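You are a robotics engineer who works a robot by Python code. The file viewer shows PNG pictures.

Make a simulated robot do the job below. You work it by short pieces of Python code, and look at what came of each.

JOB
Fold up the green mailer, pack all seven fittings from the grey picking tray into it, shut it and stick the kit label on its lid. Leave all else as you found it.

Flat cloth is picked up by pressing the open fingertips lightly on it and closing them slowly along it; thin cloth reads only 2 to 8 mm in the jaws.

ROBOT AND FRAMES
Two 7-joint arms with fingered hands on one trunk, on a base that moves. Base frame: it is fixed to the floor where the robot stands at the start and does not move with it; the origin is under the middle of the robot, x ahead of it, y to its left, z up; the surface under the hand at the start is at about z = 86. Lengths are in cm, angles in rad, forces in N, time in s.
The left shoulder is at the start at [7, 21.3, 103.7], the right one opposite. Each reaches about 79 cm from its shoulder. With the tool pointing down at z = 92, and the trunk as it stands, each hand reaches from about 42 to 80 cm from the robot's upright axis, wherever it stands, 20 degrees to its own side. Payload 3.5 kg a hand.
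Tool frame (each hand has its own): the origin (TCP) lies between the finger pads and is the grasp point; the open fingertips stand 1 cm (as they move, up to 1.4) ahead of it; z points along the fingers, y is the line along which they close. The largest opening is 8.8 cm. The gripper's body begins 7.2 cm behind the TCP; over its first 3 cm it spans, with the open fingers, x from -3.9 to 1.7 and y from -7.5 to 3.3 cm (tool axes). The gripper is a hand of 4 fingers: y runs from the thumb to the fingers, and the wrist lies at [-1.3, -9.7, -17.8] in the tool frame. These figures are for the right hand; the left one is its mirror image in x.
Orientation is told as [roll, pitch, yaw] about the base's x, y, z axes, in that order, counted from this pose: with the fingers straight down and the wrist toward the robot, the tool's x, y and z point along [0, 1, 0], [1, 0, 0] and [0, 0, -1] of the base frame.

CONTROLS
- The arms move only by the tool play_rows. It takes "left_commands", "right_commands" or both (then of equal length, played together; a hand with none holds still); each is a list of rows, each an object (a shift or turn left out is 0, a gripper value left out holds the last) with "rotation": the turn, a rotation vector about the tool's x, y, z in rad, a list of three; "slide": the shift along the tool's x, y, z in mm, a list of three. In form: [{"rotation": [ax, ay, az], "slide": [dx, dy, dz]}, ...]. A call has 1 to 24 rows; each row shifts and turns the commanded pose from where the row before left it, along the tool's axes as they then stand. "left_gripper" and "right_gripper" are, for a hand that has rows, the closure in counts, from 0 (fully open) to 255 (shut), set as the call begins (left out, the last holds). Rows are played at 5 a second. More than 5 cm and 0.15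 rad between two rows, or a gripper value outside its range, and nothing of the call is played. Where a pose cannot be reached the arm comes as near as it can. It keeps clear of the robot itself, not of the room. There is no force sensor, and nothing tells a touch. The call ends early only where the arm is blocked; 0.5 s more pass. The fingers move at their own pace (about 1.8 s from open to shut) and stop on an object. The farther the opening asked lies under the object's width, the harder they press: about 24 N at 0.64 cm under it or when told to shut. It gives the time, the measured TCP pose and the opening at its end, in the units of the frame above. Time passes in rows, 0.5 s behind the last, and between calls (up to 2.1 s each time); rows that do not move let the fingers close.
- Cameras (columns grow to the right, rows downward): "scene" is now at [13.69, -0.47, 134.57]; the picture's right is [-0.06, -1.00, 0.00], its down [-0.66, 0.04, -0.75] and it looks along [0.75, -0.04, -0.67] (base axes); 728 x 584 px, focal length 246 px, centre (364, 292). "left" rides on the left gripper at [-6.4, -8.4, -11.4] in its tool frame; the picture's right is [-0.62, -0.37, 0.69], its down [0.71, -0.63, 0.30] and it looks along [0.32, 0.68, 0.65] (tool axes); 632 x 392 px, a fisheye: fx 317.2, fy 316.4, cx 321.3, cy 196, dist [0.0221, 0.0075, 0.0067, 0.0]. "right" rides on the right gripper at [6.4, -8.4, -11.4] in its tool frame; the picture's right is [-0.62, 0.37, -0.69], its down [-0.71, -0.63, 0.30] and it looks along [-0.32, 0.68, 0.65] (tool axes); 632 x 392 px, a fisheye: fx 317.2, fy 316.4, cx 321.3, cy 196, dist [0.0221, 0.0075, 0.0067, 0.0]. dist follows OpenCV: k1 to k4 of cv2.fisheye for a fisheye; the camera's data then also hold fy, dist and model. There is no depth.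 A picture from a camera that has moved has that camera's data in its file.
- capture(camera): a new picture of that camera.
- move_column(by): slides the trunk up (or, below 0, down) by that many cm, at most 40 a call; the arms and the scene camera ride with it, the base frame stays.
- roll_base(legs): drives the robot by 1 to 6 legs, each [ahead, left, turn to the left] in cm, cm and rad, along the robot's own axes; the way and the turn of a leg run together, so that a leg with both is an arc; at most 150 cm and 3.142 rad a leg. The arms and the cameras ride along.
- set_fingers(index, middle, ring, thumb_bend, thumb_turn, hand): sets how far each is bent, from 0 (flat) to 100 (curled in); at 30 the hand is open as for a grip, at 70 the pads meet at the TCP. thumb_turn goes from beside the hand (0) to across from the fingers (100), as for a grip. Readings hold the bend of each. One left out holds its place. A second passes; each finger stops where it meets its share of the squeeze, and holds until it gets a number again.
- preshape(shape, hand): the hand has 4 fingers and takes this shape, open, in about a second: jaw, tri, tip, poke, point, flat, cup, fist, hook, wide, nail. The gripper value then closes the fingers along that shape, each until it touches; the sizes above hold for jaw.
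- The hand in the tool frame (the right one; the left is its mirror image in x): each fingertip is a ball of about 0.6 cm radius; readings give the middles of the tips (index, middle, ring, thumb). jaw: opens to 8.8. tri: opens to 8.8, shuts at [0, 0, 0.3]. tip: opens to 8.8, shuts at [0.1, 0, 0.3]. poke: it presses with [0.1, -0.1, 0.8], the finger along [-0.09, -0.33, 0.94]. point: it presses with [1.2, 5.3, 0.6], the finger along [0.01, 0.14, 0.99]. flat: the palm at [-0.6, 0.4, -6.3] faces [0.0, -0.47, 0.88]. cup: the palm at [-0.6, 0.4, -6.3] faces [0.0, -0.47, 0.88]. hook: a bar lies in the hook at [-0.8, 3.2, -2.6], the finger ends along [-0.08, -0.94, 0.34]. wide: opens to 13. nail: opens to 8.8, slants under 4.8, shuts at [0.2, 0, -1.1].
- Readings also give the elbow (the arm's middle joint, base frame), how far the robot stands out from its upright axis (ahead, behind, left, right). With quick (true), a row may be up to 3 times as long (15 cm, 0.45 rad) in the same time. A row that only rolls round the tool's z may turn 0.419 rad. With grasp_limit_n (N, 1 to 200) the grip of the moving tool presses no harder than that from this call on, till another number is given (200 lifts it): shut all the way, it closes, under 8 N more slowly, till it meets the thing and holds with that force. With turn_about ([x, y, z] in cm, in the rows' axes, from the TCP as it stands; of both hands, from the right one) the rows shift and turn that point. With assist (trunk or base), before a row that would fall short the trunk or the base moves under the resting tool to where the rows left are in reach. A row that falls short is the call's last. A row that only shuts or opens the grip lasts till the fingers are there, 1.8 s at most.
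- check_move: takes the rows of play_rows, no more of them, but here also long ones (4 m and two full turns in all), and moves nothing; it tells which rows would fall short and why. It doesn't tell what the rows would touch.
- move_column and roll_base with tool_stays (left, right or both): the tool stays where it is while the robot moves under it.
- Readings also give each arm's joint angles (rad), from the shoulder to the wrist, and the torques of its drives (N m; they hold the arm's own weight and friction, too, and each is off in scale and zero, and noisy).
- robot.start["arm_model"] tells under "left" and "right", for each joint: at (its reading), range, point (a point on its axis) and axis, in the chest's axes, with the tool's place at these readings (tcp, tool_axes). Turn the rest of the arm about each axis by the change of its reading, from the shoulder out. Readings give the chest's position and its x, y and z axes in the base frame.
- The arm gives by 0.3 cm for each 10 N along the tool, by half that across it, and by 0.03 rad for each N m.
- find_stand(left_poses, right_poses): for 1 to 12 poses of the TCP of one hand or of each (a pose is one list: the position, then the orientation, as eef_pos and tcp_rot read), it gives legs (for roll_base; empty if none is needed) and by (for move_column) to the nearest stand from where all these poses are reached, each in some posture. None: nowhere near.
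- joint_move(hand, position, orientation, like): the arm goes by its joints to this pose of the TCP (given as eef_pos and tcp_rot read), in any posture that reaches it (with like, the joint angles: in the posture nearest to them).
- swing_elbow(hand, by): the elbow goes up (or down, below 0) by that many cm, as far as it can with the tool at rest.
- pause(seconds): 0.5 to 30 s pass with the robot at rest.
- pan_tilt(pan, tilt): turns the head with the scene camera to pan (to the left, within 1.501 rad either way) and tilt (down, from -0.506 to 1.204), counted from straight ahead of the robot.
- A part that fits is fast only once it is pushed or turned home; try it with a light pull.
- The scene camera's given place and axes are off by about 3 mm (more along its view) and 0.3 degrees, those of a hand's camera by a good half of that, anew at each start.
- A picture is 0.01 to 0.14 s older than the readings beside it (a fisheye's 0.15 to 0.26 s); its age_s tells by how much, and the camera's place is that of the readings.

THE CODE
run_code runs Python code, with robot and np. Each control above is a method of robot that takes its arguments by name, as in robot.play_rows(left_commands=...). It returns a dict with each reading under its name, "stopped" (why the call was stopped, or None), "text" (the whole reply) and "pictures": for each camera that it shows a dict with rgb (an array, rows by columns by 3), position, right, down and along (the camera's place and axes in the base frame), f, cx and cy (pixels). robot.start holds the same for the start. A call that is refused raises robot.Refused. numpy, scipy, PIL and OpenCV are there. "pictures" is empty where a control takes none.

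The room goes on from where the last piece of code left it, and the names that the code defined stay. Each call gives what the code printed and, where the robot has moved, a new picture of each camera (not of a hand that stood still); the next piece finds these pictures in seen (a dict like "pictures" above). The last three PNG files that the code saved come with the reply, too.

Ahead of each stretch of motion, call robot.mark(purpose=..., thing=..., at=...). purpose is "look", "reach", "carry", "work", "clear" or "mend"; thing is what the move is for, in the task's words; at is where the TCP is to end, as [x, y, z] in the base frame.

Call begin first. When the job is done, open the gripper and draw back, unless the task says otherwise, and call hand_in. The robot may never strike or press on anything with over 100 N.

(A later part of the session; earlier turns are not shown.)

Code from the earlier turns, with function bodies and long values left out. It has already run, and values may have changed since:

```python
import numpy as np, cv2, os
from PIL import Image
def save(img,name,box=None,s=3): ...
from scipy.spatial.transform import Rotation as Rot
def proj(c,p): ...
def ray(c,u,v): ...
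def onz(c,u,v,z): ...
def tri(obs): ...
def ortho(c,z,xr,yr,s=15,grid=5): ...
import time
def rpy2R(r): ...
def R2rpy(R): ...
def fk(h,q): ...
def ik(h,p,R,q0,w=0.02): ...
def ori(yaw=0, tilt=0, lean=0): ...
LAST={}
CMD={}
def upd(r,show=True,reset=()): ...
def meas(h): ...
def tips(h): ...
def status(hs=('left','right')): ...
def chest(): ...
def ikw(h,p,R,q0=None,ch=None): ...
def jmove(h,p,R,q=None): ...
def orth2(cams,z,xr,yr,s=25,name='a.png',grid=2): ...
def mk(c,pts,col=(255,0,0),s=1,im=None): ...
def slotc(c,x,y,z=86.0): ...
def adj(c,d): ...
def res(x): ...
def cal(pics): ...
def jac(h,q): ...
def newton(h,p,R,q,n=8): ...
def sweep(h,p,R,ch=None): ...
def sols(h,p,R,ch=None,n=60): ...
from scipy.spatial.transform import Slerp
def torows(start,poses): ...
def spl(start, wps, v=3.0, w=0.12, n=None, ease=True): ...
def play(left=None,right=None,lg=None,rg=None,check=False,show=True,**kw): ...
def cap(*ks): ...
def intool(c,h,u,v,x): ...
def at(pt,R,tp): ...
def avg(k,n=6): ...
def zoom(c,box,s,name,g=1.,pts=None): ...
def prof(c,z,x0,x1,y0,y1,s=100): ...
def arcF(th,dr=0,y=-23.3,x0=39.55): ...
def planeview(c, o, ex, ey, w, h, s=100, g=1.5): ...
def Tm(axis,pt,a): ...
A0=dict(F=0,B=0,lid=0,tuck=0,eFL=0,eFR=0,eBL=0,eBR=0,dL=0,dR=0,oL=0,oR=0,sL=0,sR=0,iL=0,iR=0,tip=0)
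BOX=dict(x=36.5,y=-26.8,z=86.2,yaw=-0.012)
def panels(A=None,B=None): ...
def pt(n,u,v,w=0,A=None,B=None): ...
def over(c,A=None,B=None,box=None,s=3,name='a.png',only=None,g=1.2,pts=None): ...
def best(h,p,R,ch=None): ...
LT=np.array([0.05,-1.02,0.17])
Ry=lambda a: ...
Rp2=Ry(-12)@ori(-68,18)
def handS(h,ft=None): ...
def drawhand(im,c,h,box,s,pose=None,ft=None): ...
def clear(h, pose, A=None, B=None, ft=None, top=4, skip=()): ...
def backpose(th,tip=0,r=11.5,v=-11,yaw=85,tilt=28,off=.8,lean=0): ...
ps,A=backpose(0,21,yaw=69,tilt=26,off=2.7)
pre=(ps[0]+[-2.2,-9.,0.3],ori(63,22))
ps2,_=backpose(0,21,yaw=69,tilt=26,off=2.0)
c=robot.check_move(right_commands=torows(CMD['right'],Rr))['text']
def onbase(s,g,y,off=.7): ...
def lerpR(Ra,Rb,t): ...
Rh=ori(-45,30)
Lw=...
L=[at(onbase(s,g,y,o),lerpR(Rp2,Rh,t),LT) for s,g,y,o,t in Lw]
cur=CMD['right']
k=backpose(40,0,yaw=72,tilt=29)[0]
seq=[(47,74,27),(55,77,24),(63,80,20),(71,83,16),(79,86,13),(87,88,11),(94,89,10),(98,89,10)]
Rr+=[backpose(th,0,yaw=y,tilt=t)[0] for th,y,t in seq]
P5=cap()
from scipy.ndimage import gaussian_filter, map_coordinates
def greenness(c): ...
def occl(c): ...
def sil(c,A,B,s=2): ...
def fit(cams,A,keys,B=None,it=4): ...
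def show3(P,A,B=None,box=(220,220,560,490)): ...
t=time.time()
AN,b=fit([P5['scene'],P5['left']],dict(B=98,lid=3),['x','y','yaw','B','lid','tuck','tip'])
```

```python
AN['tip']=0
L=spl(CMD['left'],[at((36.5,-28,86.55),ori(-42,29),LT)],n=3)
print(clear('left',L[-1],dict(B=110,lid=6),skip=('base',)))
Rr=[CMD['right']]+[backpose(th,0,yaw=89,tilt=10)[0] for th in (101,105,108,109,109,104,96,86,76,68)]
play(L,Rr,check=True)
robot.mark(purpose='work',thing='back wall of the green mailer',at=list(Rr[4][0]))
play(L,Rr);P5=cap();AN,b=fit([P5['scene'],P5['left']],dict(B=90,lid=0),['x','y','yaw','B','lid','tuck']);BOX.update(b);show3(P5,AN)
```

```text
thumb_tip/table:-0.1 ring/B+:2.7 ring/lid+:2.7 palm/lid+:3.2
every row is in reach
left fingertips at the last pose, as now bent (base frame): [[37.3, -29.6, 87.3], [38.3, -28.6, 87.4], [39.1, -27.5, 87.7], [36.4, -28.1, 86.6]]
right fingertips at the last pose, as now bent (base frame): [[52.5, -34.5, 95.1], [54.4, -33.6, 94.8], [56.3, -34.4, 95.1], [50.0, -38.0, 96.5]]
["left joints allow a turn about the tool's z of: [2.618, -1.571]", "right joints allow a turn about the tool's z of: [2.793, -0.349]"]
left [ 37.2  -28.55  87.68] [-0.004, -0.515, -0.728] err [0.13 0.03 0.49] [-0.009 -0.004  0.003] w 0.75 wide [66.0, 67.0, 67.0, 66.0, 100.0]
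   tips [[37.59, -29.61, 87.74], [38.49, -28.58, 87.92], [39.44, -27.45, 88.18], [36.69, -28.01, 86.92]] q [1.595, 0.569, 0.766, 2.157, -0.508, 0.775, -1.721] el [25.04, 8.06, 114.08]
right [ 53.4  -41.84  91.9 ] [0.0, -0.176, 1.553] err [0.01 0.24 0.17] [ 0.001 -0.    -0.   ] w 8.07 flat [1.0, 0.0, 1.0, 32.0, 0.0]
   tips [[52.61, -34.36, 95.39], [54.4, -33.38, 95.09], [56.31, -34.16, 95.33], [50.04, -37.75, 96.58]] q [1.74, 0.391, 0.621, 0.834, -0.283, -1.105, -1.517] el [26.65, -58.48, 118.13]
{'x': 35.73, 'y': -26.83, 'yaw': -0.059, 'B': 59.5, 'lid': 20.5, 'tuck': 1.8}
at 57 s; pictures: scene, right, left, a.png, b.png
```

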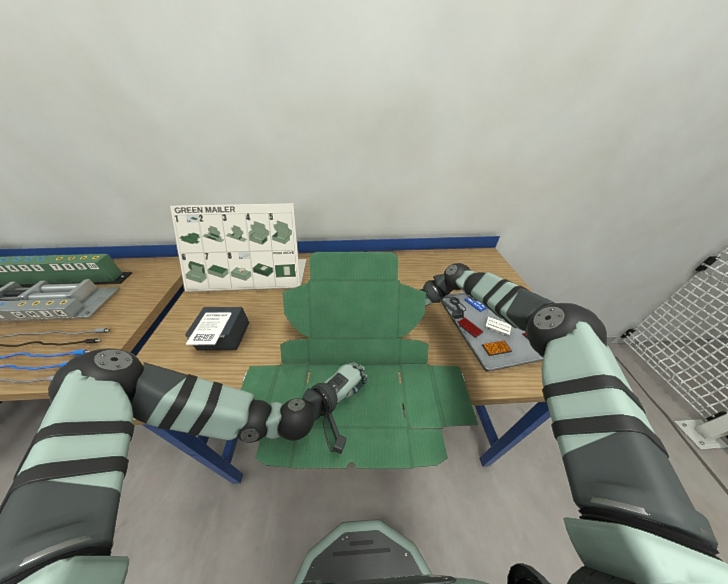

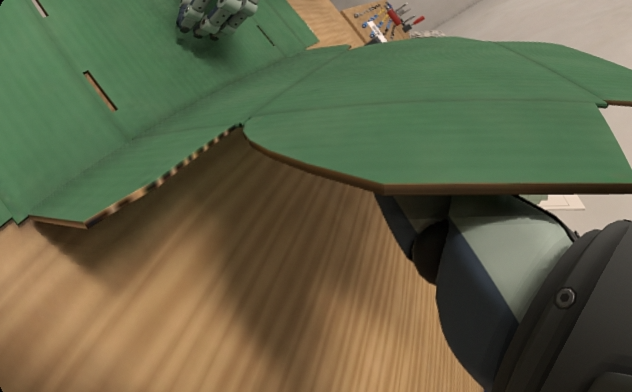

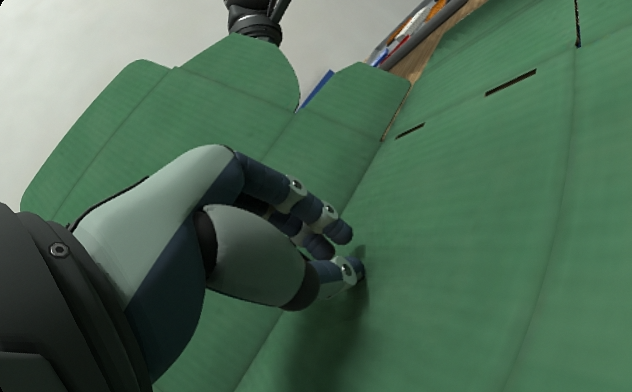

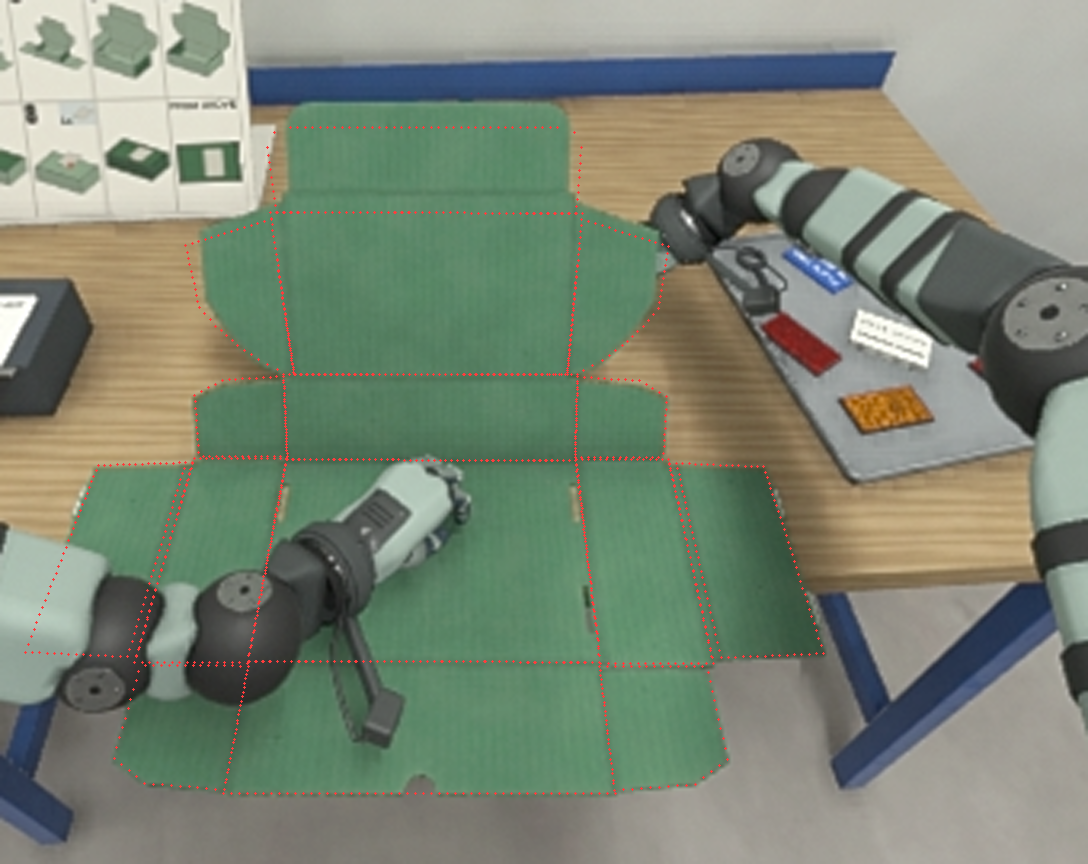

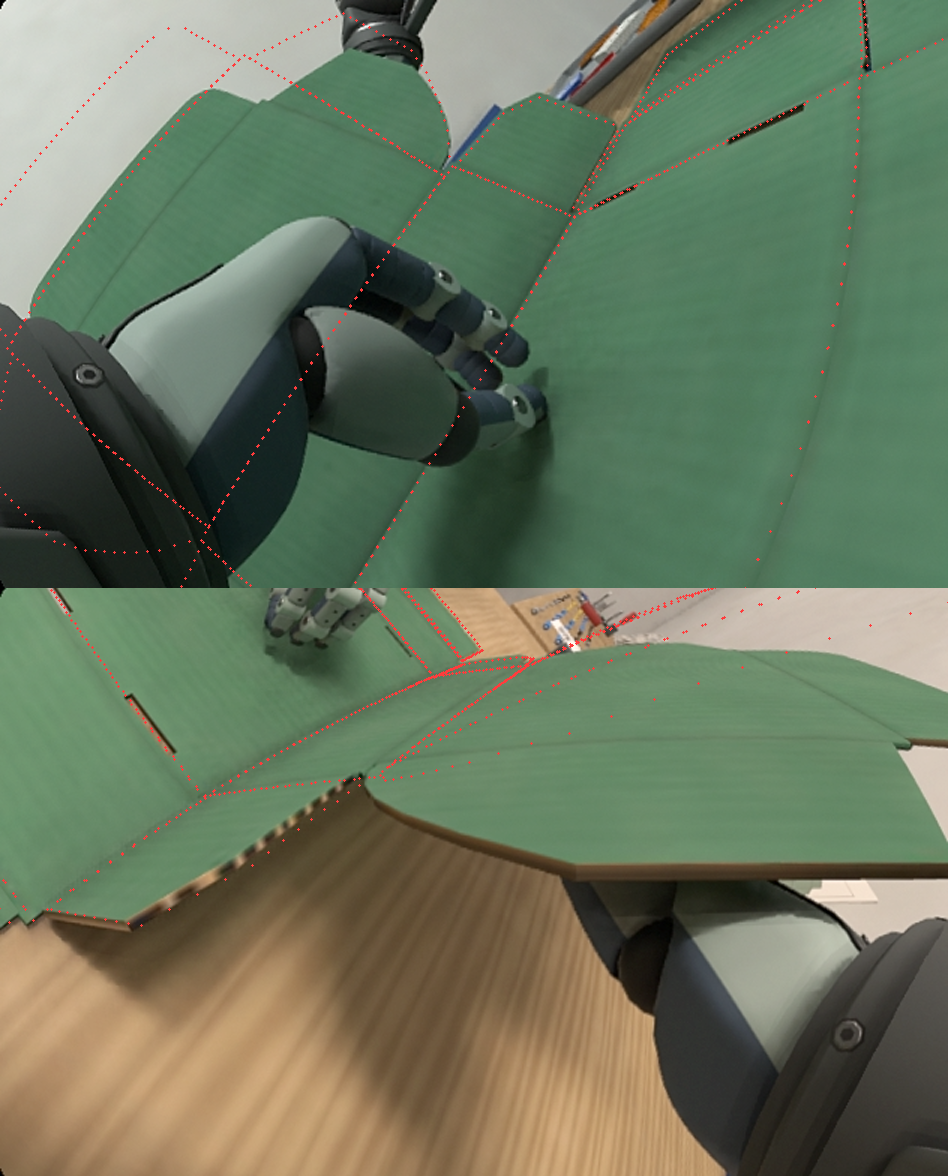

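```python
AN,b=fit([P5['scene'],P5['left']],dict(B=62,lid=0),['x','y','yaw','B','lid','tuck','dR']);BOX.update(b);show3(P5,AN)
print(clear('right',meas('right'),AN,top=6));print(LAST['right_joint torques'])
```

```text
{'x': 35.71, 'y': -26.83, 'yaw': -0.059, 'B': 63.6, 'lid': -3.5, 'tuck': 4.7, 'dR': 3.0}
flange/dR-:0.4 palm/dR-:0.4 thumb/lid-:0.4 thumb_tip/lid-:0.4 thumb/dR-:0.6 thumb_tip/dR-:1.2
[17.31, 0.17, 4.23, -2.25, -0.8, 0.03, 0.07]
at 57 s; pictures: a.png, b.png
```

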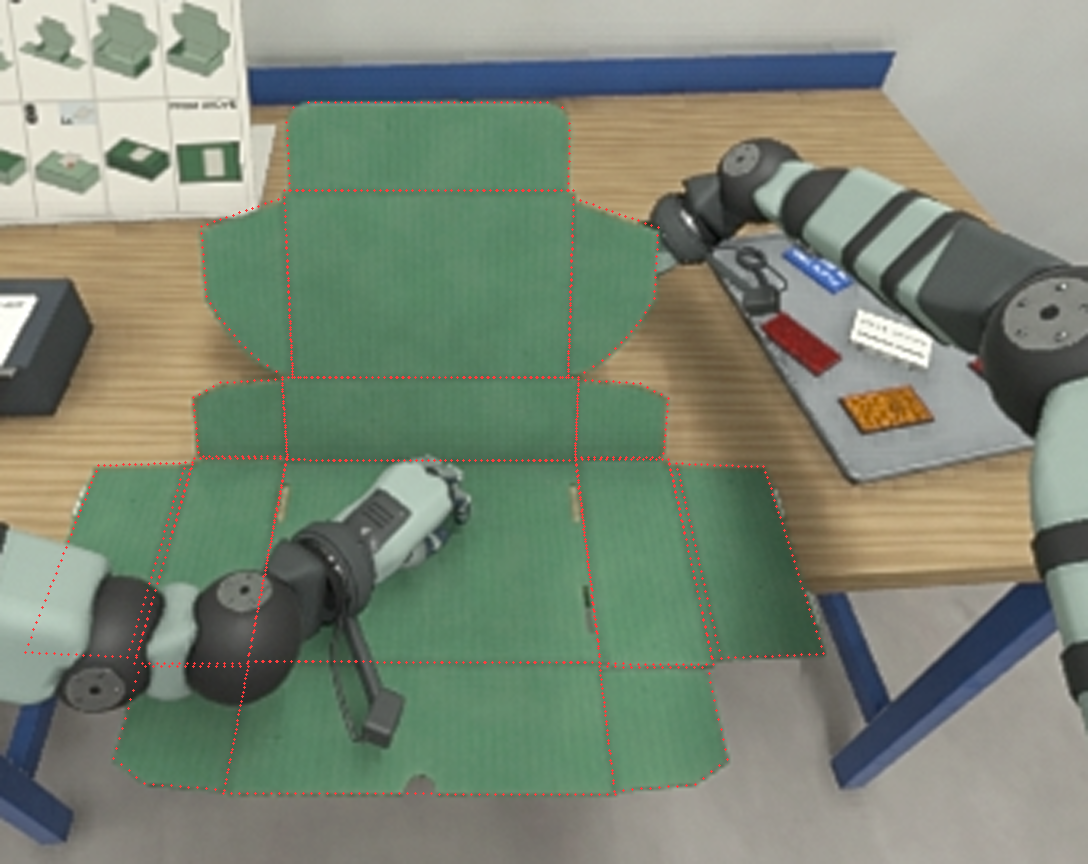

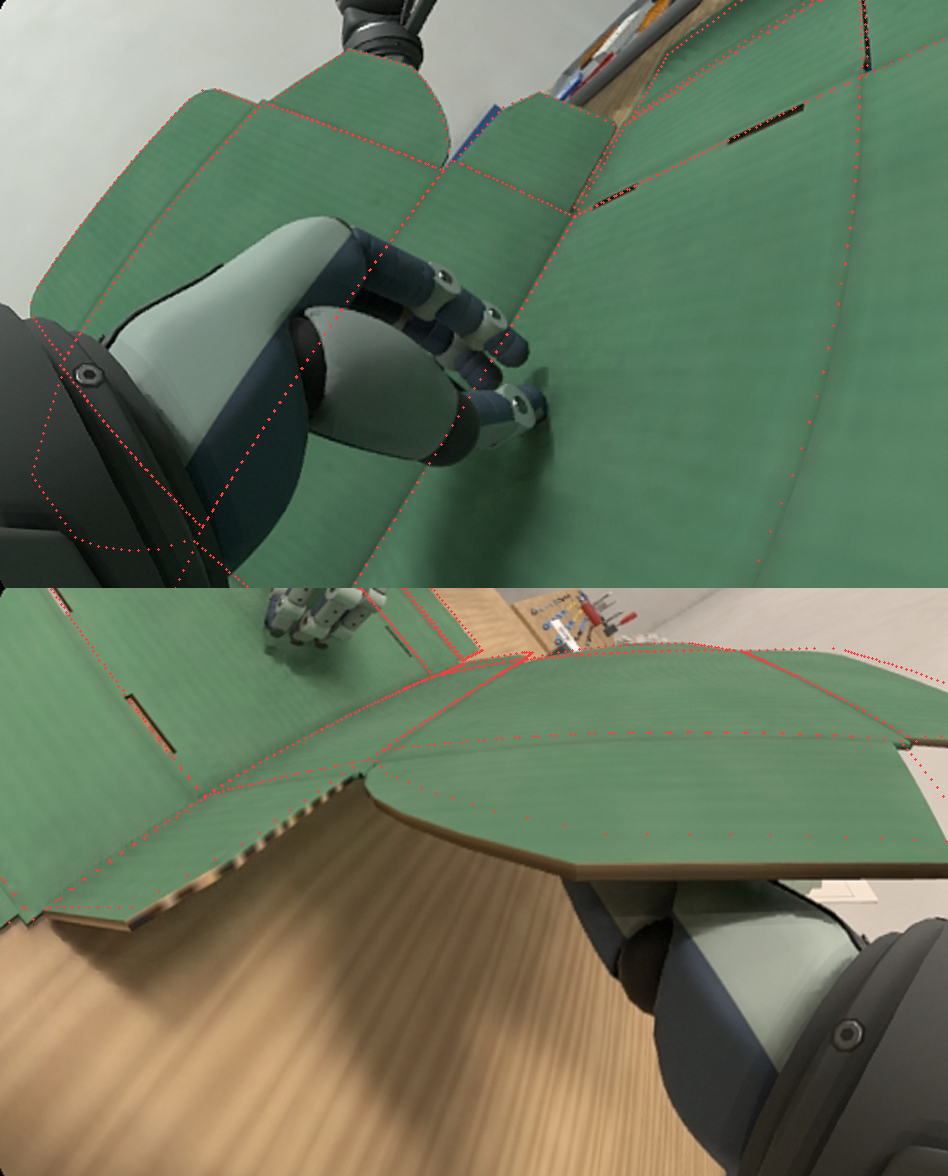

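```python
for (x,y),yaw,tilt in [((36,-7.5),-90,25),((35.5,-7.5),-80,25),((36,-5),-85,20),((36,-3),-80,15),((35,-8),-70,28)]:
    ps=at((x,y,86.4),ori(yaw,tilt),LT)
    print((x,y),yaw,tilt,best('left',*ps))
    for th in (120,135,145): print('    ',th,clear('left',ps,dict(B=th,lid=5),skip=('base','oL','iL','sL'),top=4))
for th in (135,145): 
    ps,A=backpose(th,0,yaw=87,tilt=10);print(ps[0].round(1),clear('right',ps,A,top=6),best('right',*ps))
```

```text
(36, -7.5) -90 25 0.0 m0.78 q[ 2.   0.7  0.2  1.6 -0.7 -0.8 -1.7] el[ 21.  14. 121.]
     120 thumb_tip/table:-0.4 ring/eBL+:2.0 palm/dL+:2.7 ring/dL+:2.8
     135 thumb_tip/table:-0.4 ring/eBL+:0.5 middle/dL+:1.1 index/dL+:1.3
     145 thumb_tip/table:-0.4 ring/eBL+:-0.2 index/dL+:0.6 middle/dL-:0.8
(35.5, -7.5) -80 25 0.0 m0.74 q[ 2.   0.8  0.1  1.8 -0.7 -0.6 -1.7] el[ 19.  15. 122.]
     120 thumb_tip/table:-0.4 ring/eBL+:2.3 palm/dL+:3.0 middle/dL+:3.2
     135 thumb_tip/table:-0.4 ring/eBL+:0.8 middle/dL+:1.1 index/dL+:1.2
     145 thumb_tip/table:-0.4 ring/eBL+:-0.0 index/dL-:0.3 middle/dL-:0.8
(36, -5) -85 20 0.0 m0.79 q[ 2.1  0.7  0.   1.7 -0.7 -0.7 -1.7] el[ 20.  13. 123.]
     120 thumb_tip/table:-0.4 ring/eBL+:2.4 middle/eBL+:3.8 palm/eBL+:4.0
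     135 thumb_tip/table:-0.4 ring/eBL+:1.1 middle/eBL+:2.3 index/dL+:2.7
     145 thumb_tip/table:-0.4 ring/eBL+:0.4 middle/eBL+:1.5 index/dL+:2.2
(36, -3) -80 15 0.0 m0.77 q[ 2.1  0.7 -0.1  1.7 -0.7 -0.6 -1.7] el[ 20.  13. 126.]
     120 thumb_tip/table:-0.4 ring/eBL+:2.8 middle/eBL+:4.0 palm/eBL+:4.9
     135 thumb_tip/table:-0.4 ring/eBL+:1.7 middle/eBL+:2.7 index/dL+:3.8
     145 thumb_tip/table:-0.4 ring/eBL+:1.2 middle/eBL+:2.1 ring_tip/eBL+:3.2
(35, -8) -70 28 0.0 m0.62 q[ 2.   0.9  0.1  1.9 -0.7 -0.4 -1.8] el[ 18.  17. 122.]
     120 thumb_tip/table:-0.4 ring/eBL+:2.8 palm/dL+:3.4 middle/dL+:3.5
     135 thumb_tip/table:-0.4 middle/dL+:1.0 palm/dL+:1.0 ring/eBL+:1.1
     145 thumb_tip/table:-0.4 index/dL+:-0.2 ring/eBL+:0.3 palm/dL-:0.6
[ 38.9 -42.   90.1] thumb_tip/lid-:-0.1 thumb/dR-:0.2 thumb_tip/dR-:0.2 thumb/lid-:0.3 index_tip/lid-:0.8 index_tip/B-:1.1 0.0 m0.76 q[ 2.2  0.6  0.2  1.8 -0.3 -0.6 -1.7] el[ 22. -64. 127.]
[ 37.5 -42.   88.6] thumb_tip/lid-:-0.2 thumb/dR-:0.2 thumb/lid-:0.2 thumb_tip/dR-:0.2 index_tip/lid-:0.3 index_tip/B-:0.7 0.0 m0.71 q[ 2.1  0.5  0.2  1.8 -0.4 -0.5 -1.7] el[ 22. -63. 127.]
at 57 s; pictures: none, as the robot has not moved
```

```python
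Rh2=ori(-85,22);p0,R_=CMD['left']
L=spl(CMD['left'],[(p0+[0,.6,1.6],R_),at((35.3,-8.5,88),Rh2,LT)],v=4,w=.14)
L+=[at((35.3,-7.6,z),Rh2,LT) for z in (86.9,86.35,86.25)]
n=len(L)
Rr=[CMD['right']]*(n-1)+[backpose(th,0,yaw=86,tilt=10)[0] for th in (66,76,88,100,112,123,132,138,141,141,134,122,108,94,82,72)]
play(L,Rr,check=False,show=False) if False else None
robot.mark(purpose='work',thing='back wall of the green mailer',at=list(Rr[n+8][0]))
play(L,Rr);P5=cap();AN,b=fit([P5['scene'],P5['left']],dict(B=88,lid=0),['x','y','yaw','B','lid']);BOX.update(b);show3(P5,AN)
print(clear('right',meas('right'),AN,top=3))
```

```text
["left joints allow a turn about the tool's z of: [2.094, -5.585]", "right joints allow a turn about the tool's z of: [3.316, -2.618]"]
["left joints allow a turn about the tool's z of: [2.094, -5.585]", "right joints allow a turn about the tool's z of: [3.142, -0.698]"]
left [35.17 -8.6  87.53] [0.002, -0.387, -1.492] err [-0.16 -0.12  0.74] [-0.003 -0.002 -0.008] w 0.86 wide [66.0, 67.0, 67.0, 67.0, 100.0]
   tips [[34.72, -9.63, 87.46], [36.09, -9.53, 87.65], [37.55, -9.4, 87.92], [35.07, -7.85, 87.07]] q [2.019, 0.942, 0.367, 1.791, -0.229, -0.689, -1.934] el [16.81, 17.28, 121.4]
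right [ 50.56 -42.89  92.09] [0.003, -0.173, 1.504] err [-0.12 -0.1   0.03] [-0.001  0.003  0.004] w 8.07 flat [1.0, 0.0, 1.0, 70.0, 0.0]
   tips [[50.15, -35.37, 95.56], [51.98, -34.48, 95.25], [53.85, -35.35, 95.48], [47.43, -38.8, 96.85]] q [1.878, 0.473, 0.52, 1.115, -0.288, -0.939, -1.515] el [25.42, -61.04, 121.52]
{'x': 32.55, 'y': -26.96, 'yaw': -0.223, 'B': 74.2, 'lid': -0.1}
cam/dR-:4.0 thumb_tip/lid-:4.9 thumb/lid-:5.1
at 63 s; pictures: scene, right, left, a.png, b.png
```

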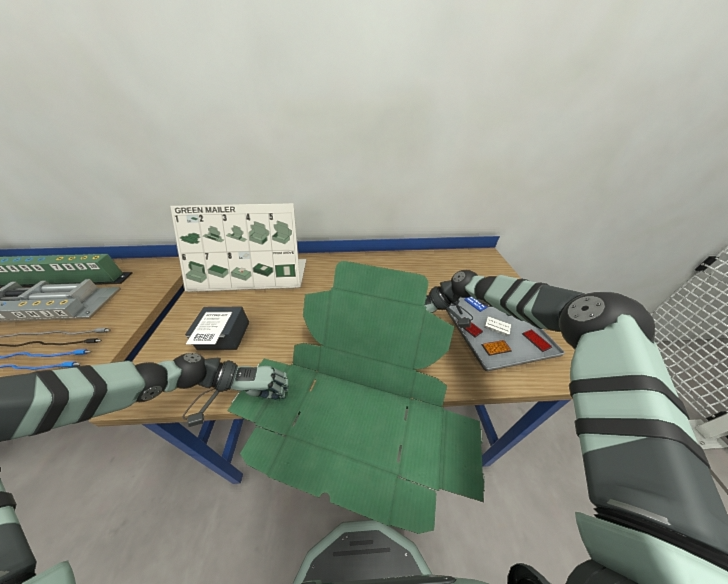

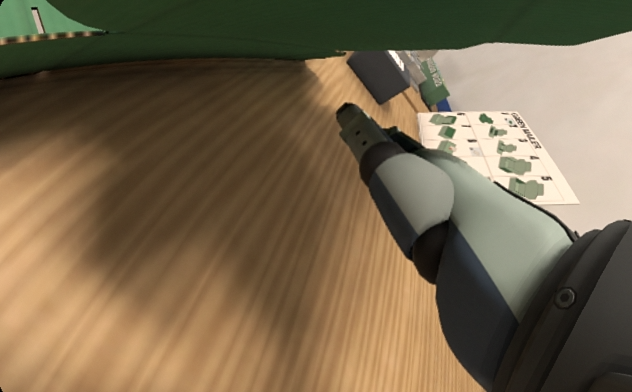

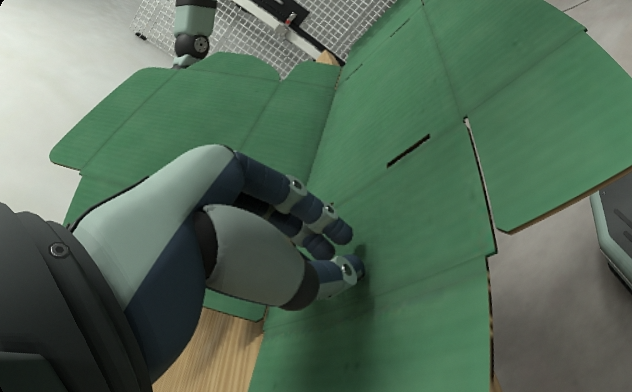

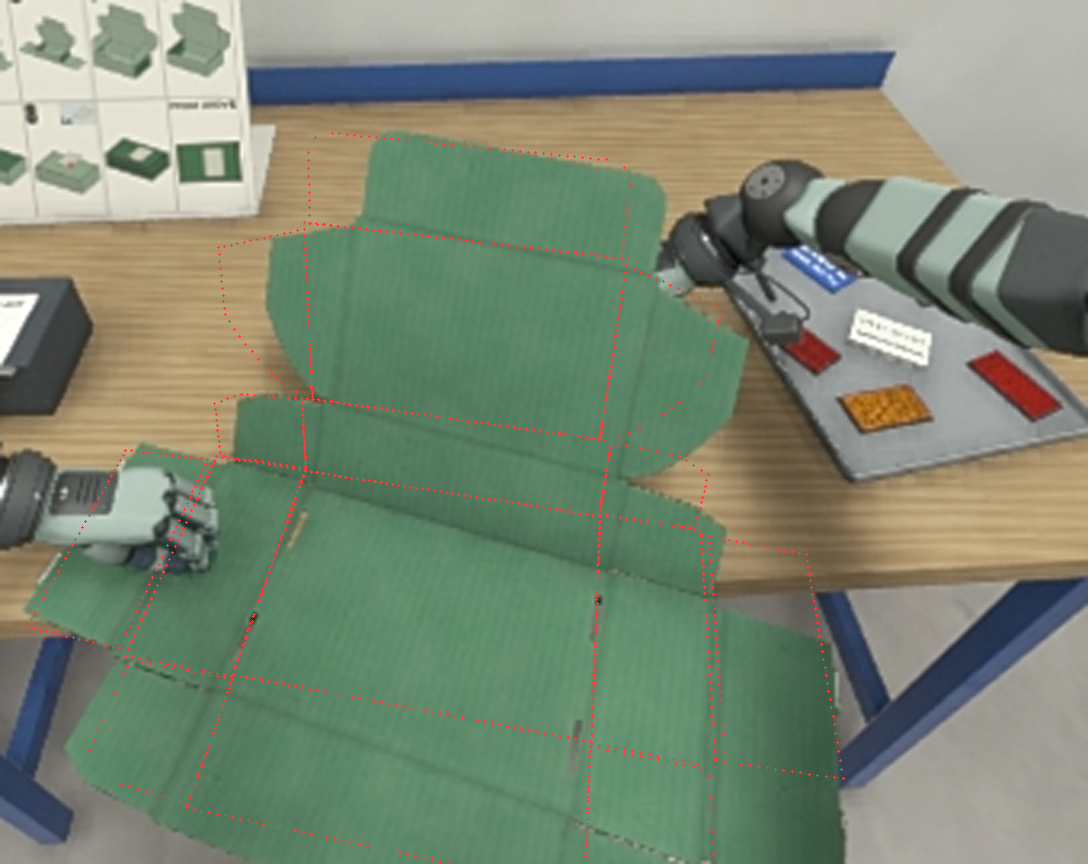

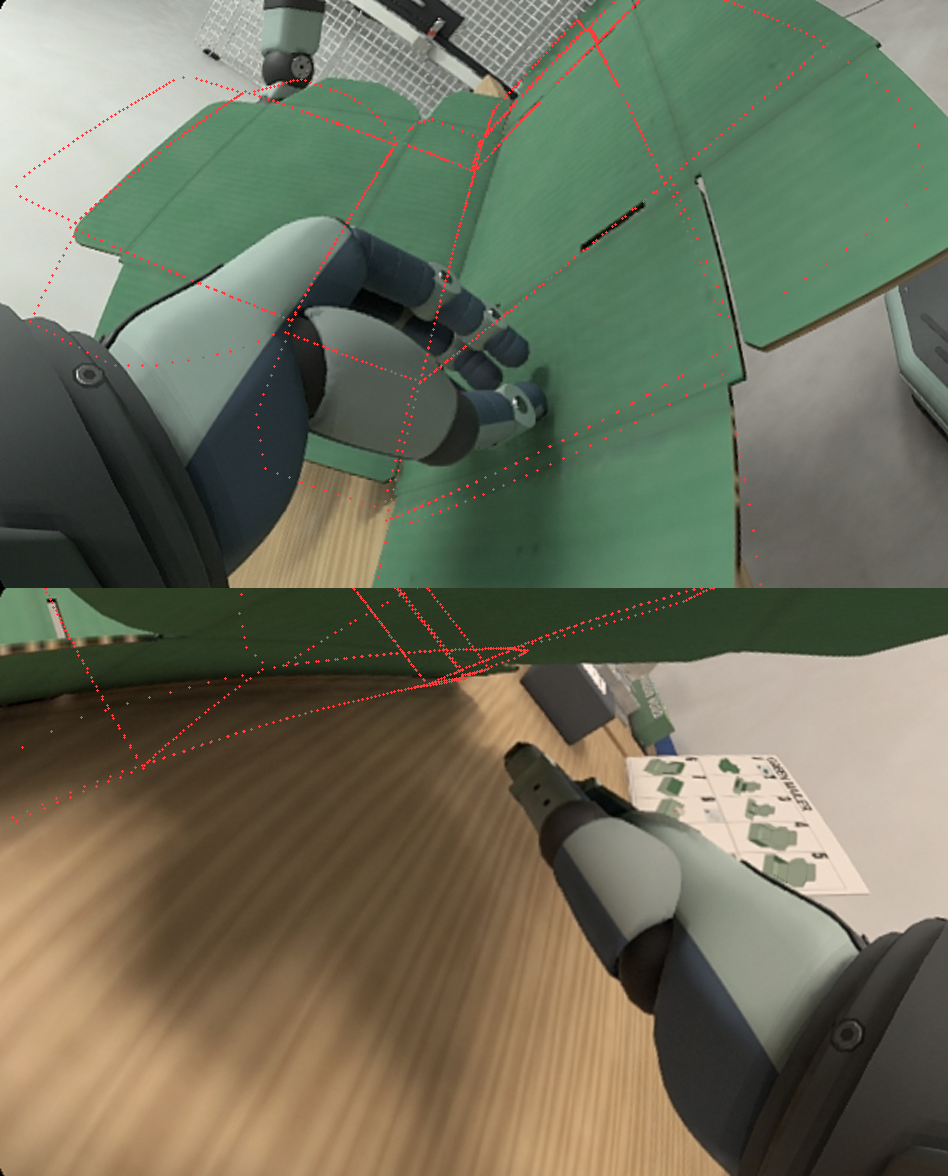

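```python
AN,b=fit([P5['scene'],P5['left']],dict(B=62,lid=0),['x','y','yaw','B','lid'],dict(x=30,y=-26.5,yaw=-.33))
AN,b=fit([P5['scene'],P5['left']],AN,['x','y','yaw','B','lid','tip','F'],b);BOX.update(b);show3(P5,AN,box=(200,240,540,560))
print({n:panels(AN)[n][1].round(1).tolist() for n in ('base','iR','iL','F')})
```

```text
{'x': 29.9, 'y': -26.34, 'yaw': -0.351, 'B': 63.5, 'lid': -5.1}
{'x': 29.88, 'y': -26.33, 'yaw': -0.352, 'B': 64.3, 'lid': -5.6, 'tip': -0.5, 'F': -1.1}
{'base': [[17.8, -35.3, 86.3], [33.2, -41.0, 86.2], [41.9, -17.3, 86.1], [26.5, -11.7, 86.2]], 'iR': [[15.1, -43.7, 86.3], [29.9, -49.1, 86.2], [27.1, -56.0, 86.2], [12.8, -50.8, 86.4]], 'iL': [[29.8, -3.6, 86.2], [44.7, -9.0, 86.1], [47.0, -1.9, 86.1], [32.7, 3.4, 86.2]], 'F': [[10.5, -32.6, 86.2], [17.9, -35.3, 86.3], [26.5, -11.7, 86.2], [19.1, -9.0, 86.2]]}
at 63 s; pictures: a.png, b.png
```

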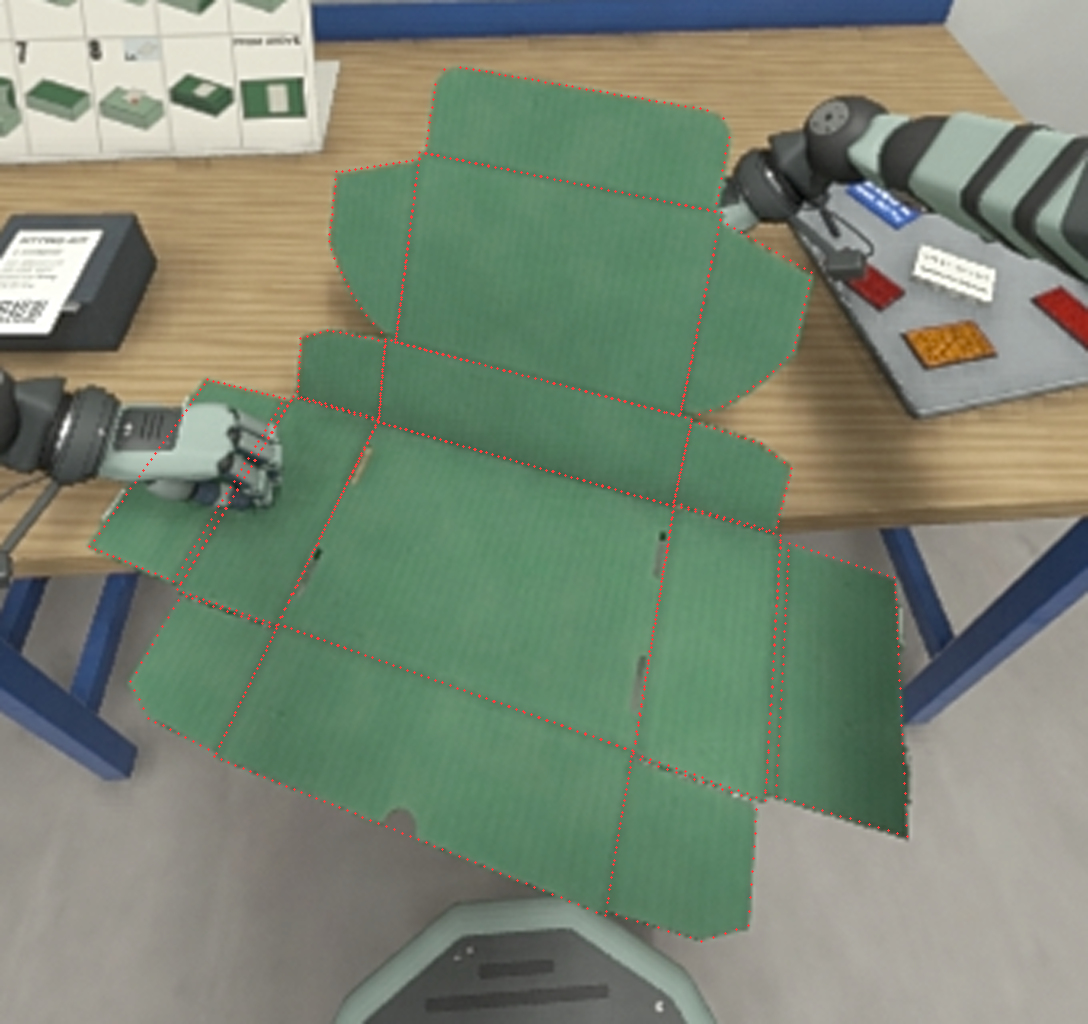

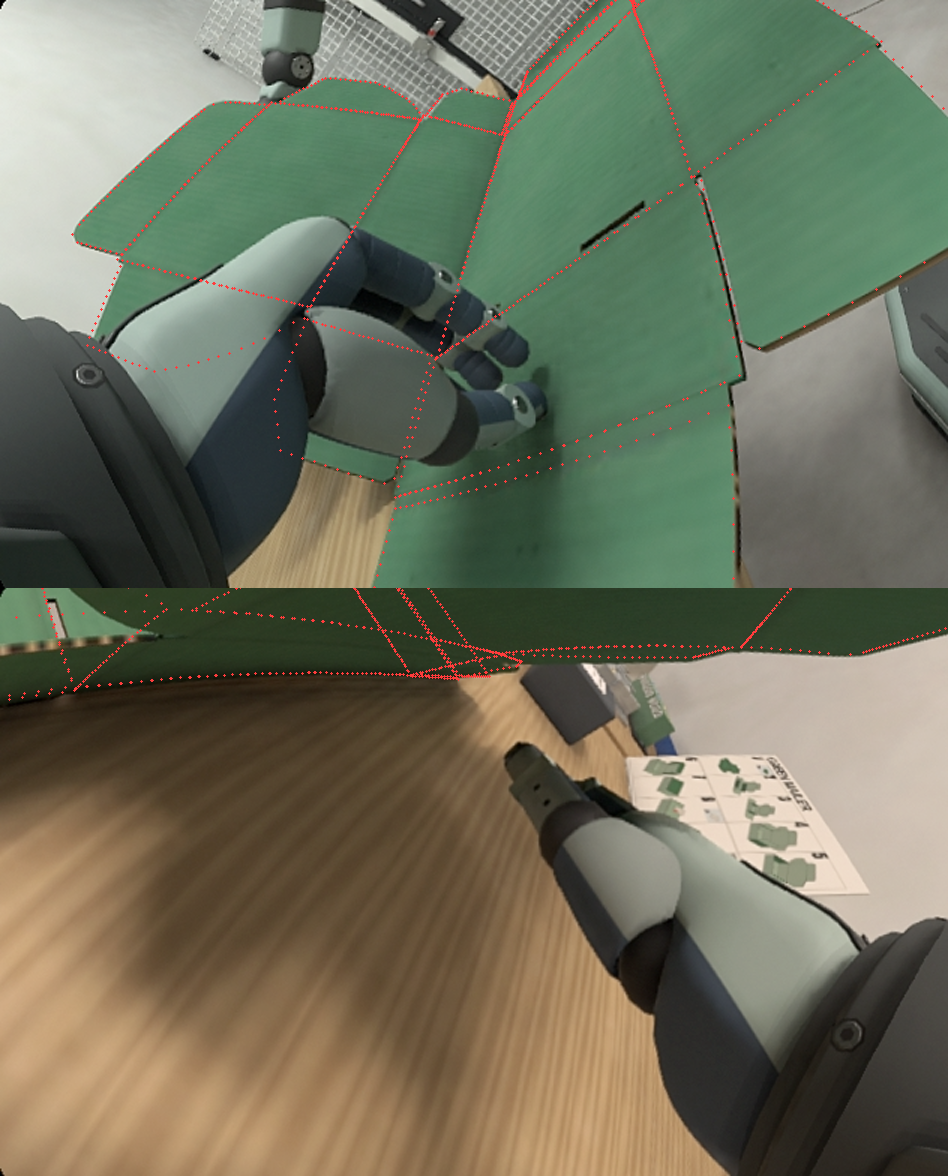

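```python
AN.update(tip=0,F=0,B=63,lid=-3)
FR=np.array(LAST['right_fingertips']);RG=FR[2]
piv=np.array([35.07,-7.85])
def boxrot(a):
    c=np.array([BOX['x'],BOX['y']])-piv;c=piv+np.array([[np.cos(a),-np.sin(a)],[np.sin(a),np.cos(a)]])@c
    return dict(x=c[0],y=c[1],yaw=BOX['yaw']+a)
def pushpose(a,du=0,w=1.3,yaw=62): 
    return at(pt('base',8.2+du,-9.5,w,AN,boxrot(a)),ori(yaw,0),RG)
way=[((49,-57,92),ori(84,8)),((42,-64,92),ori(76,4)),((31,-62,91),ori(66,0)),((26,-52,88),ori(62,0)),pushpose(0,-1.8,1.5)]
Rr=spl(CMD['right'],way,v=4.2,w=.13)
for x in Rr: print(x[0].round(1),clear('right',x,AN,top=2))
R2=[pushpose(0,-.6)]+[pushpose(a,0,1.3,62) for a in (.02,.06,.11,.16,.21,.26,.30,.335,.352)]
for a,x in zip((0,.02,.06,.11,.16,.21,.26,.30,.335,.352),R2): print(x[0].round(1),clear('right',x,AN,boxrot(a),top=4))
print(boxrot(.352))
play(right=Rr,check=True)
```

```text
[ 50.6 -46.   92. ] cam/dR-:5.2 thumb_tip/lid-:6.2
[ 50.4 -49.1  92. ] thumb_tip/dR-:6.9 thumb_tip/lid-:6.9
[ 50.  -52.2  92. ] thumb_tip/dR-:7.6 thumb/dR-:7.8
[ 49.4 -55.2  92. ] thumb_tip/dR-:8.1 middle_tip/table:8.3
[ 48.5 -58.3  92. ] middle_tip/table:8.1 thumb_tip/dR-:8.5
[ 45.9 -61.9  92. ] middle_tip/table:7.9 thumb_tip/dR-:9.3
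[ 42.4 -64.   92. ] middle_tip/table:7.7 index_tip/dR-:9.4
[ 38.3 -63.7  91.9] middle_tip/table:7.3 index/dR-:8.1
[ 33.7 -62.9  91.4] index_tip/eBR-:6.3 middle_tip/table:6.6
[ 30.5 -61.7  90.9] index_tip/eBR-:4.6 middle_tip/eBR-:4.6
[ 28.2 -59.   90. ] middle_tip/eBR-:1.6 middle/eBR+:2.5
[ 26.6 -55.3  88.9] ring_tip/eBR+:-0.3 ring/eBR+:0.5
[ 26.  -51.9  88. ] ring_tip/eBR+:0.4 ring/eBR+:0.7
[ 26.  -49.   87.2] ring_tip/eBR+:0.9 ring/eBR+:1.2
[ 26.1 -46.2  86.4] middle_tip/base+:1.3 ring_tip/B+:1.3
[ 26.3 -43.4  85.7] middle_tip/base+:0.5 ring_tip/base+:0.9
[ 27.4 -43.8  85.5] middle_tip/base+:0.3 middle_tip/table:0.5 ring_tip/B+:0.5 ring_tip/base+:0.7
[ 28.6 -44.   85.5] ring_tip/B+:-0.0 middle_tip/base+:0.3 ring/B+:0.3 middle_tip/table:0.5
[ 29.8 -44.   85.5] ring_tip/B+:-0.0 middle_tip/base+:0.3 ring/B+:0.4 middle_tip/table:0.5
[ 31.3 -43.9  85.5] ring_tip/B+:-0.0 middle_tip/base+:0.3 ring/B+:0.4 middle_tip/table:0.5
[ 32.8 -43.8  85.5] ring_tip/B+:-0.0 middle_tip/base+:0.3 ring/B+:0.4 middle_tip/table:0.5
[ 34.3 -43.5  85.5] ring_tip/B+:-0.0 middle_tip/base+:0.3 middle_tip/table:0.5 ring/B+:0.5
[ 35.8 -43.2  85.5] ring_tip/B+:-0.0 middle_tip/base+:0.3 middle_tip/table:0.5 ring/B+:0.5
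[ 37.  -42.9  85.5] ring_tip/B+:-0.0 middle_tip/base+:0.3 middle_tip/table:0.5 ring/B+:0.5
[ 38.  -42.6  85.5] ring_tip/B+:-0.0 middle_tip/base+:0.3 middle_tip/table:0.5 ring/B+:0.6
[ 38.5 -42.4  85.5] ring_tip/B+:-0.0 middle_tip/base+:0.3 middle_tip/table:0.5 ring/B+:0.6
{'x': np.float64(36.57069005518506), 'y': np.float64(-26.98933065426654), 'yaw': np.float64(0.0003585331528009328)}
every row is in reach
right fingertips at the last pose, as now bent (base frame): [[29.1, -35.9, 87.7], [31.2, -36.0, 87.2], [32.6, -37.5, 87.6], [25.5, -37.6, 89.6]]
at 63 s; pictures: scene
```

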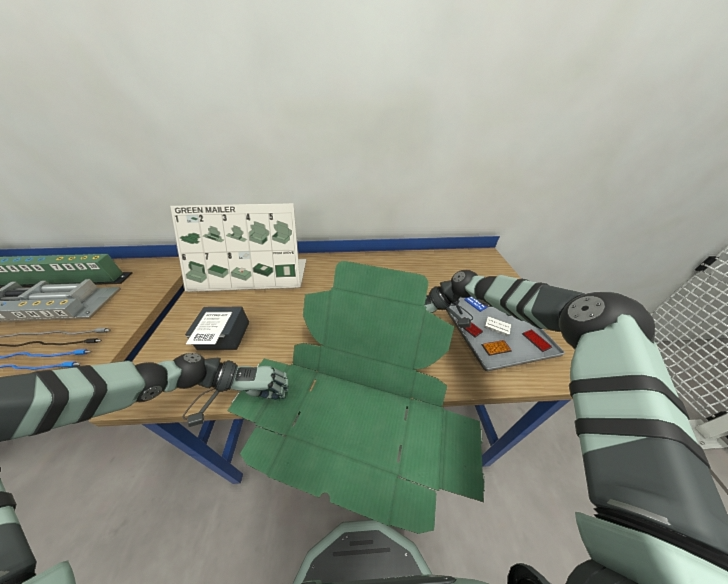

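```python
way=[((46.5,-55,92),ori(82,7)),((37,-61,91.3),ori(75,3)),((26.5,-60.5,90),ori(68,0)),((23.3,-52.5,88),ori(64,0)),pushpose(0,-1.8,1.5)]
Rr=spl(CMD['right'],way,v=4.4,w=.13)
print([clear('right',x,AN,top=1) for x in Rr])
R2=[pushpose(0,-.6)]+[pushpose(a,0,1.3,62) for a in (.02,.06,.11,.16,.21,.26,.30,.335,.352)]
c=robot.check_move(right_commands=torows(CMD['right'],Rr+R2[::2]))['text'];print(c)
if 'every row' in c:
    robot.mark(purpose='mend',thing='green mailer',at=list(R2[-1][0]))
    L=[CMD['left']]*(len(Rr)-1)+[at((35.3,-7.6,86.5),Rh2,LT)]
    play(L,Rr+R2);P5=cap();AN,b=fit([P5['scene']],AN,['x','y','yaw','B','lid'],boxrot(.352));BOX.update(b);show3(P5,AN)
```

```text
['cam/dR-:5.0', 'thumb_tip/dR-:6.3', 'thumb_tip/dR-:6.2', 'thumb_tip/dR-:5.8', 'thumb_tip/dR-:5.3', 'index/dR-:5.9', 'index_tip/eBR-:5.9', 'index_tip/eBR-:3.7', 'middle_tip/eBR+:3.3', 'middle_tip/eBR+:3.5', 'ring_tip/eBR+:2.2', 'middle_tip/oR+:2.7', 'middle_tip/oR+:1.9', 'middle_tip/base+:1.2', 'middle_tip/base+:0.5']
every row is in reach
right fingertips at the last pose, as now bent (base frame): [[40.8, -35.0, 87.5], [42.9, -35.1, 87.0], [44.2, -36.6, 87.4], [37.1, -36.8, 89.4]]
["left joints allow a turn about the tool's z of: [2.094, -5.585]", "right joints allow a turn about the tool's z of: [0.175, -2.094]"]
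["left joints allow a turn about the tool's z of: [2.094, -5.585]", "right joints allow a turn about the tool's z of: [4.887, -2.443]"]
left [35.5  -8.58 87.63] [0.009, -0.385, -1.493] err [ 0.17 -0.1   0.59] [-0.    -0.008 -0.006] w 0.82 wide [66.0, 67.0, 67.0, 65.0, 100.0]
   tips [[35.05, -9.61, 87.55], [36.42, -9.51, 87.75], [37.88, -9.38, 88.03], [35.48, -7.74, 87.1]] q [2.023, 0.941, 0.368, 1.789, -0.229, -0.688, -1.934] el [16.63, 16.96, 121.0]
right [ 38.53 -42.3   85.34] [-0.002, -0.001, 1.085] err [ 0.06  0.13 -0.14] [-0.    -0.002  0.003] w 8.07 flat [1.0, 0.0, 0.0, 70.0, 0.0]
   tips [[41.43, -34.83, 87.48], [43.43, -34.83, 87.01], [44.86, -36.44, 87.64], [37.67, -36.61, 89.35]] q [2.154, 0.487, 0.225, 1.936, -0.185, -0.084, -1.381] el [22.68, -61.85, 127.82]
{'x': 36.68, 'y': -26.77, 'yaw': -0.02, 'B': 56.9, 'lid': -14.4}
at 70 s; pictures: scene, right, a.png, b.png
```

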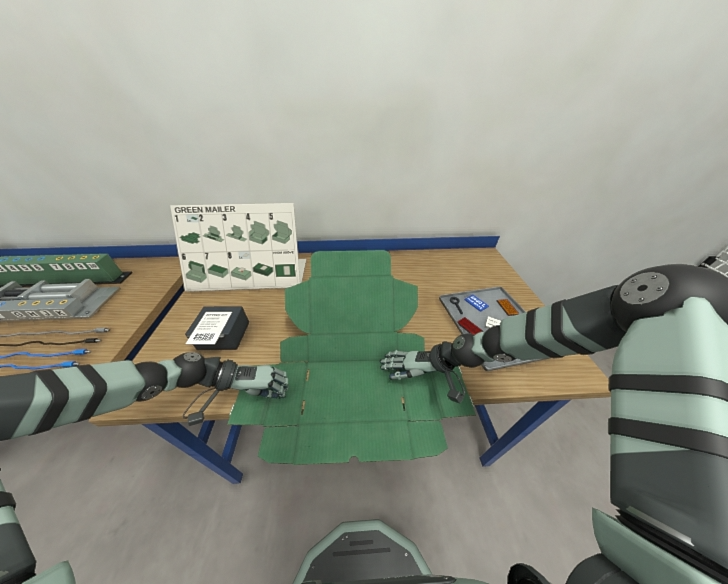

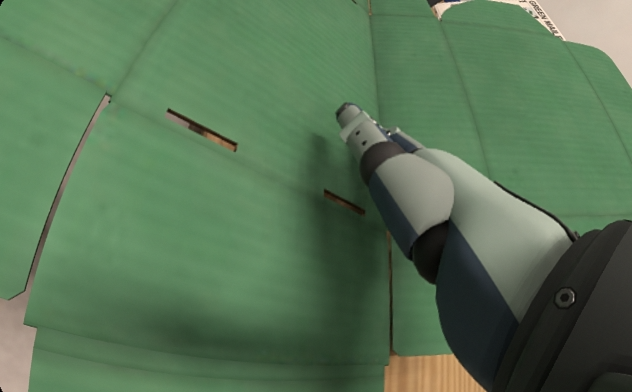

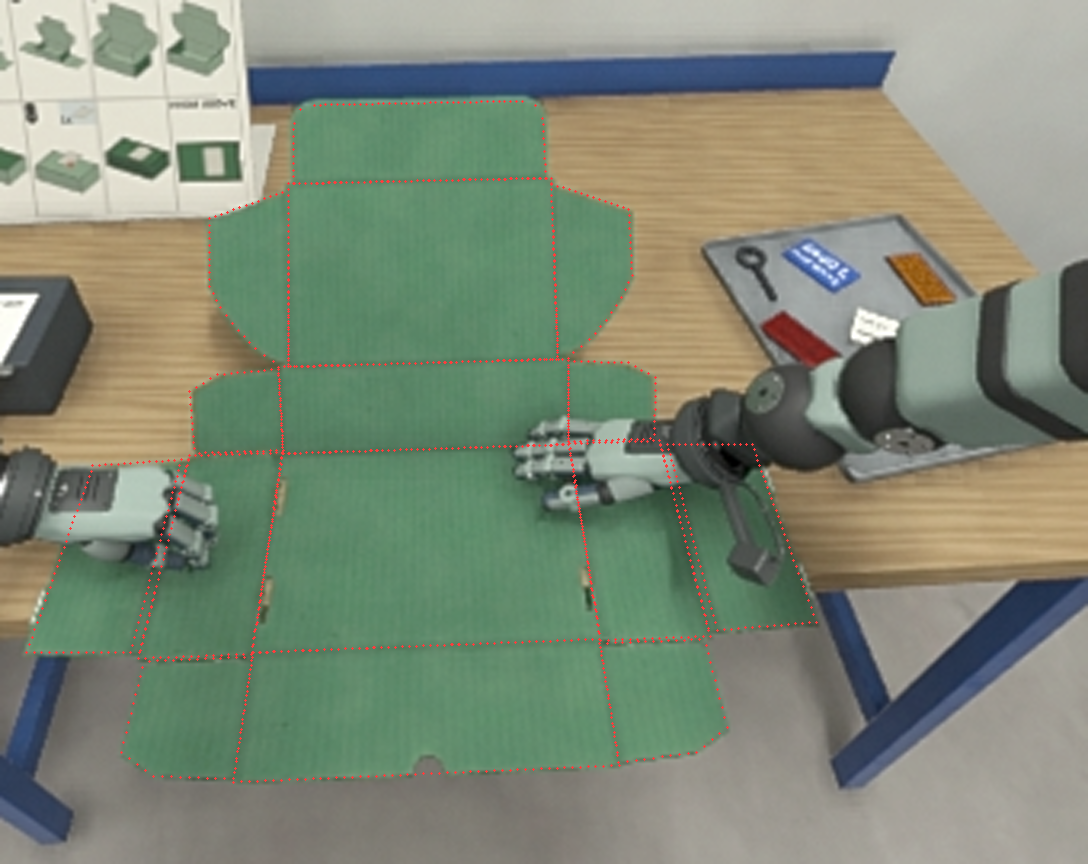

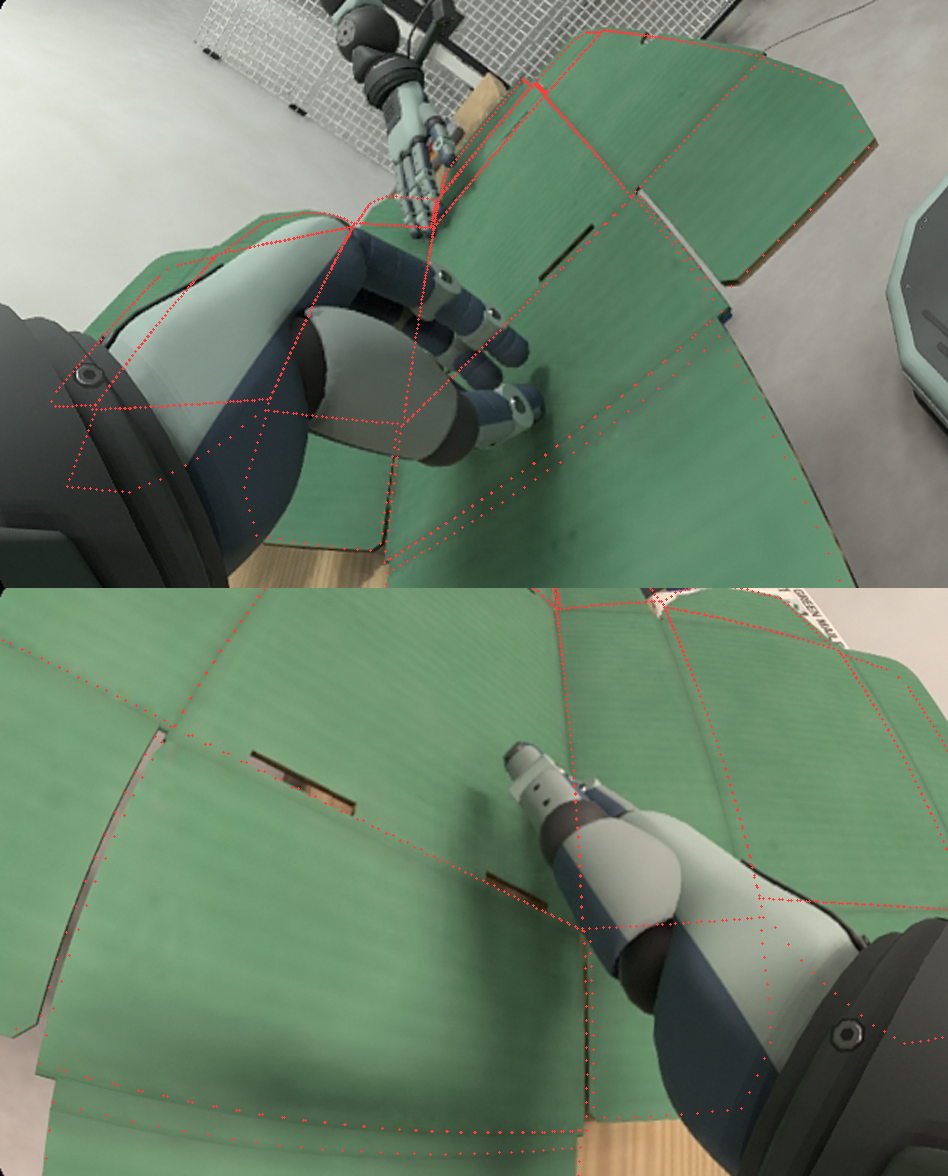

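```python
AN,b=fit([P5['scene'],P5['left'],P5['right']],dict(B=58,lid=-10),['x','y','yaw','B','lid','tuck']);BOX.update(b);show3(P5,AN)
```

```text
{'x': 36.58, 'y': -26.82, 'yaw': -0.017, 'B': 51.0, 'lid': -6.2, 'tuck': 8.8}
at 70 s; pictures: a.png, b.png
```

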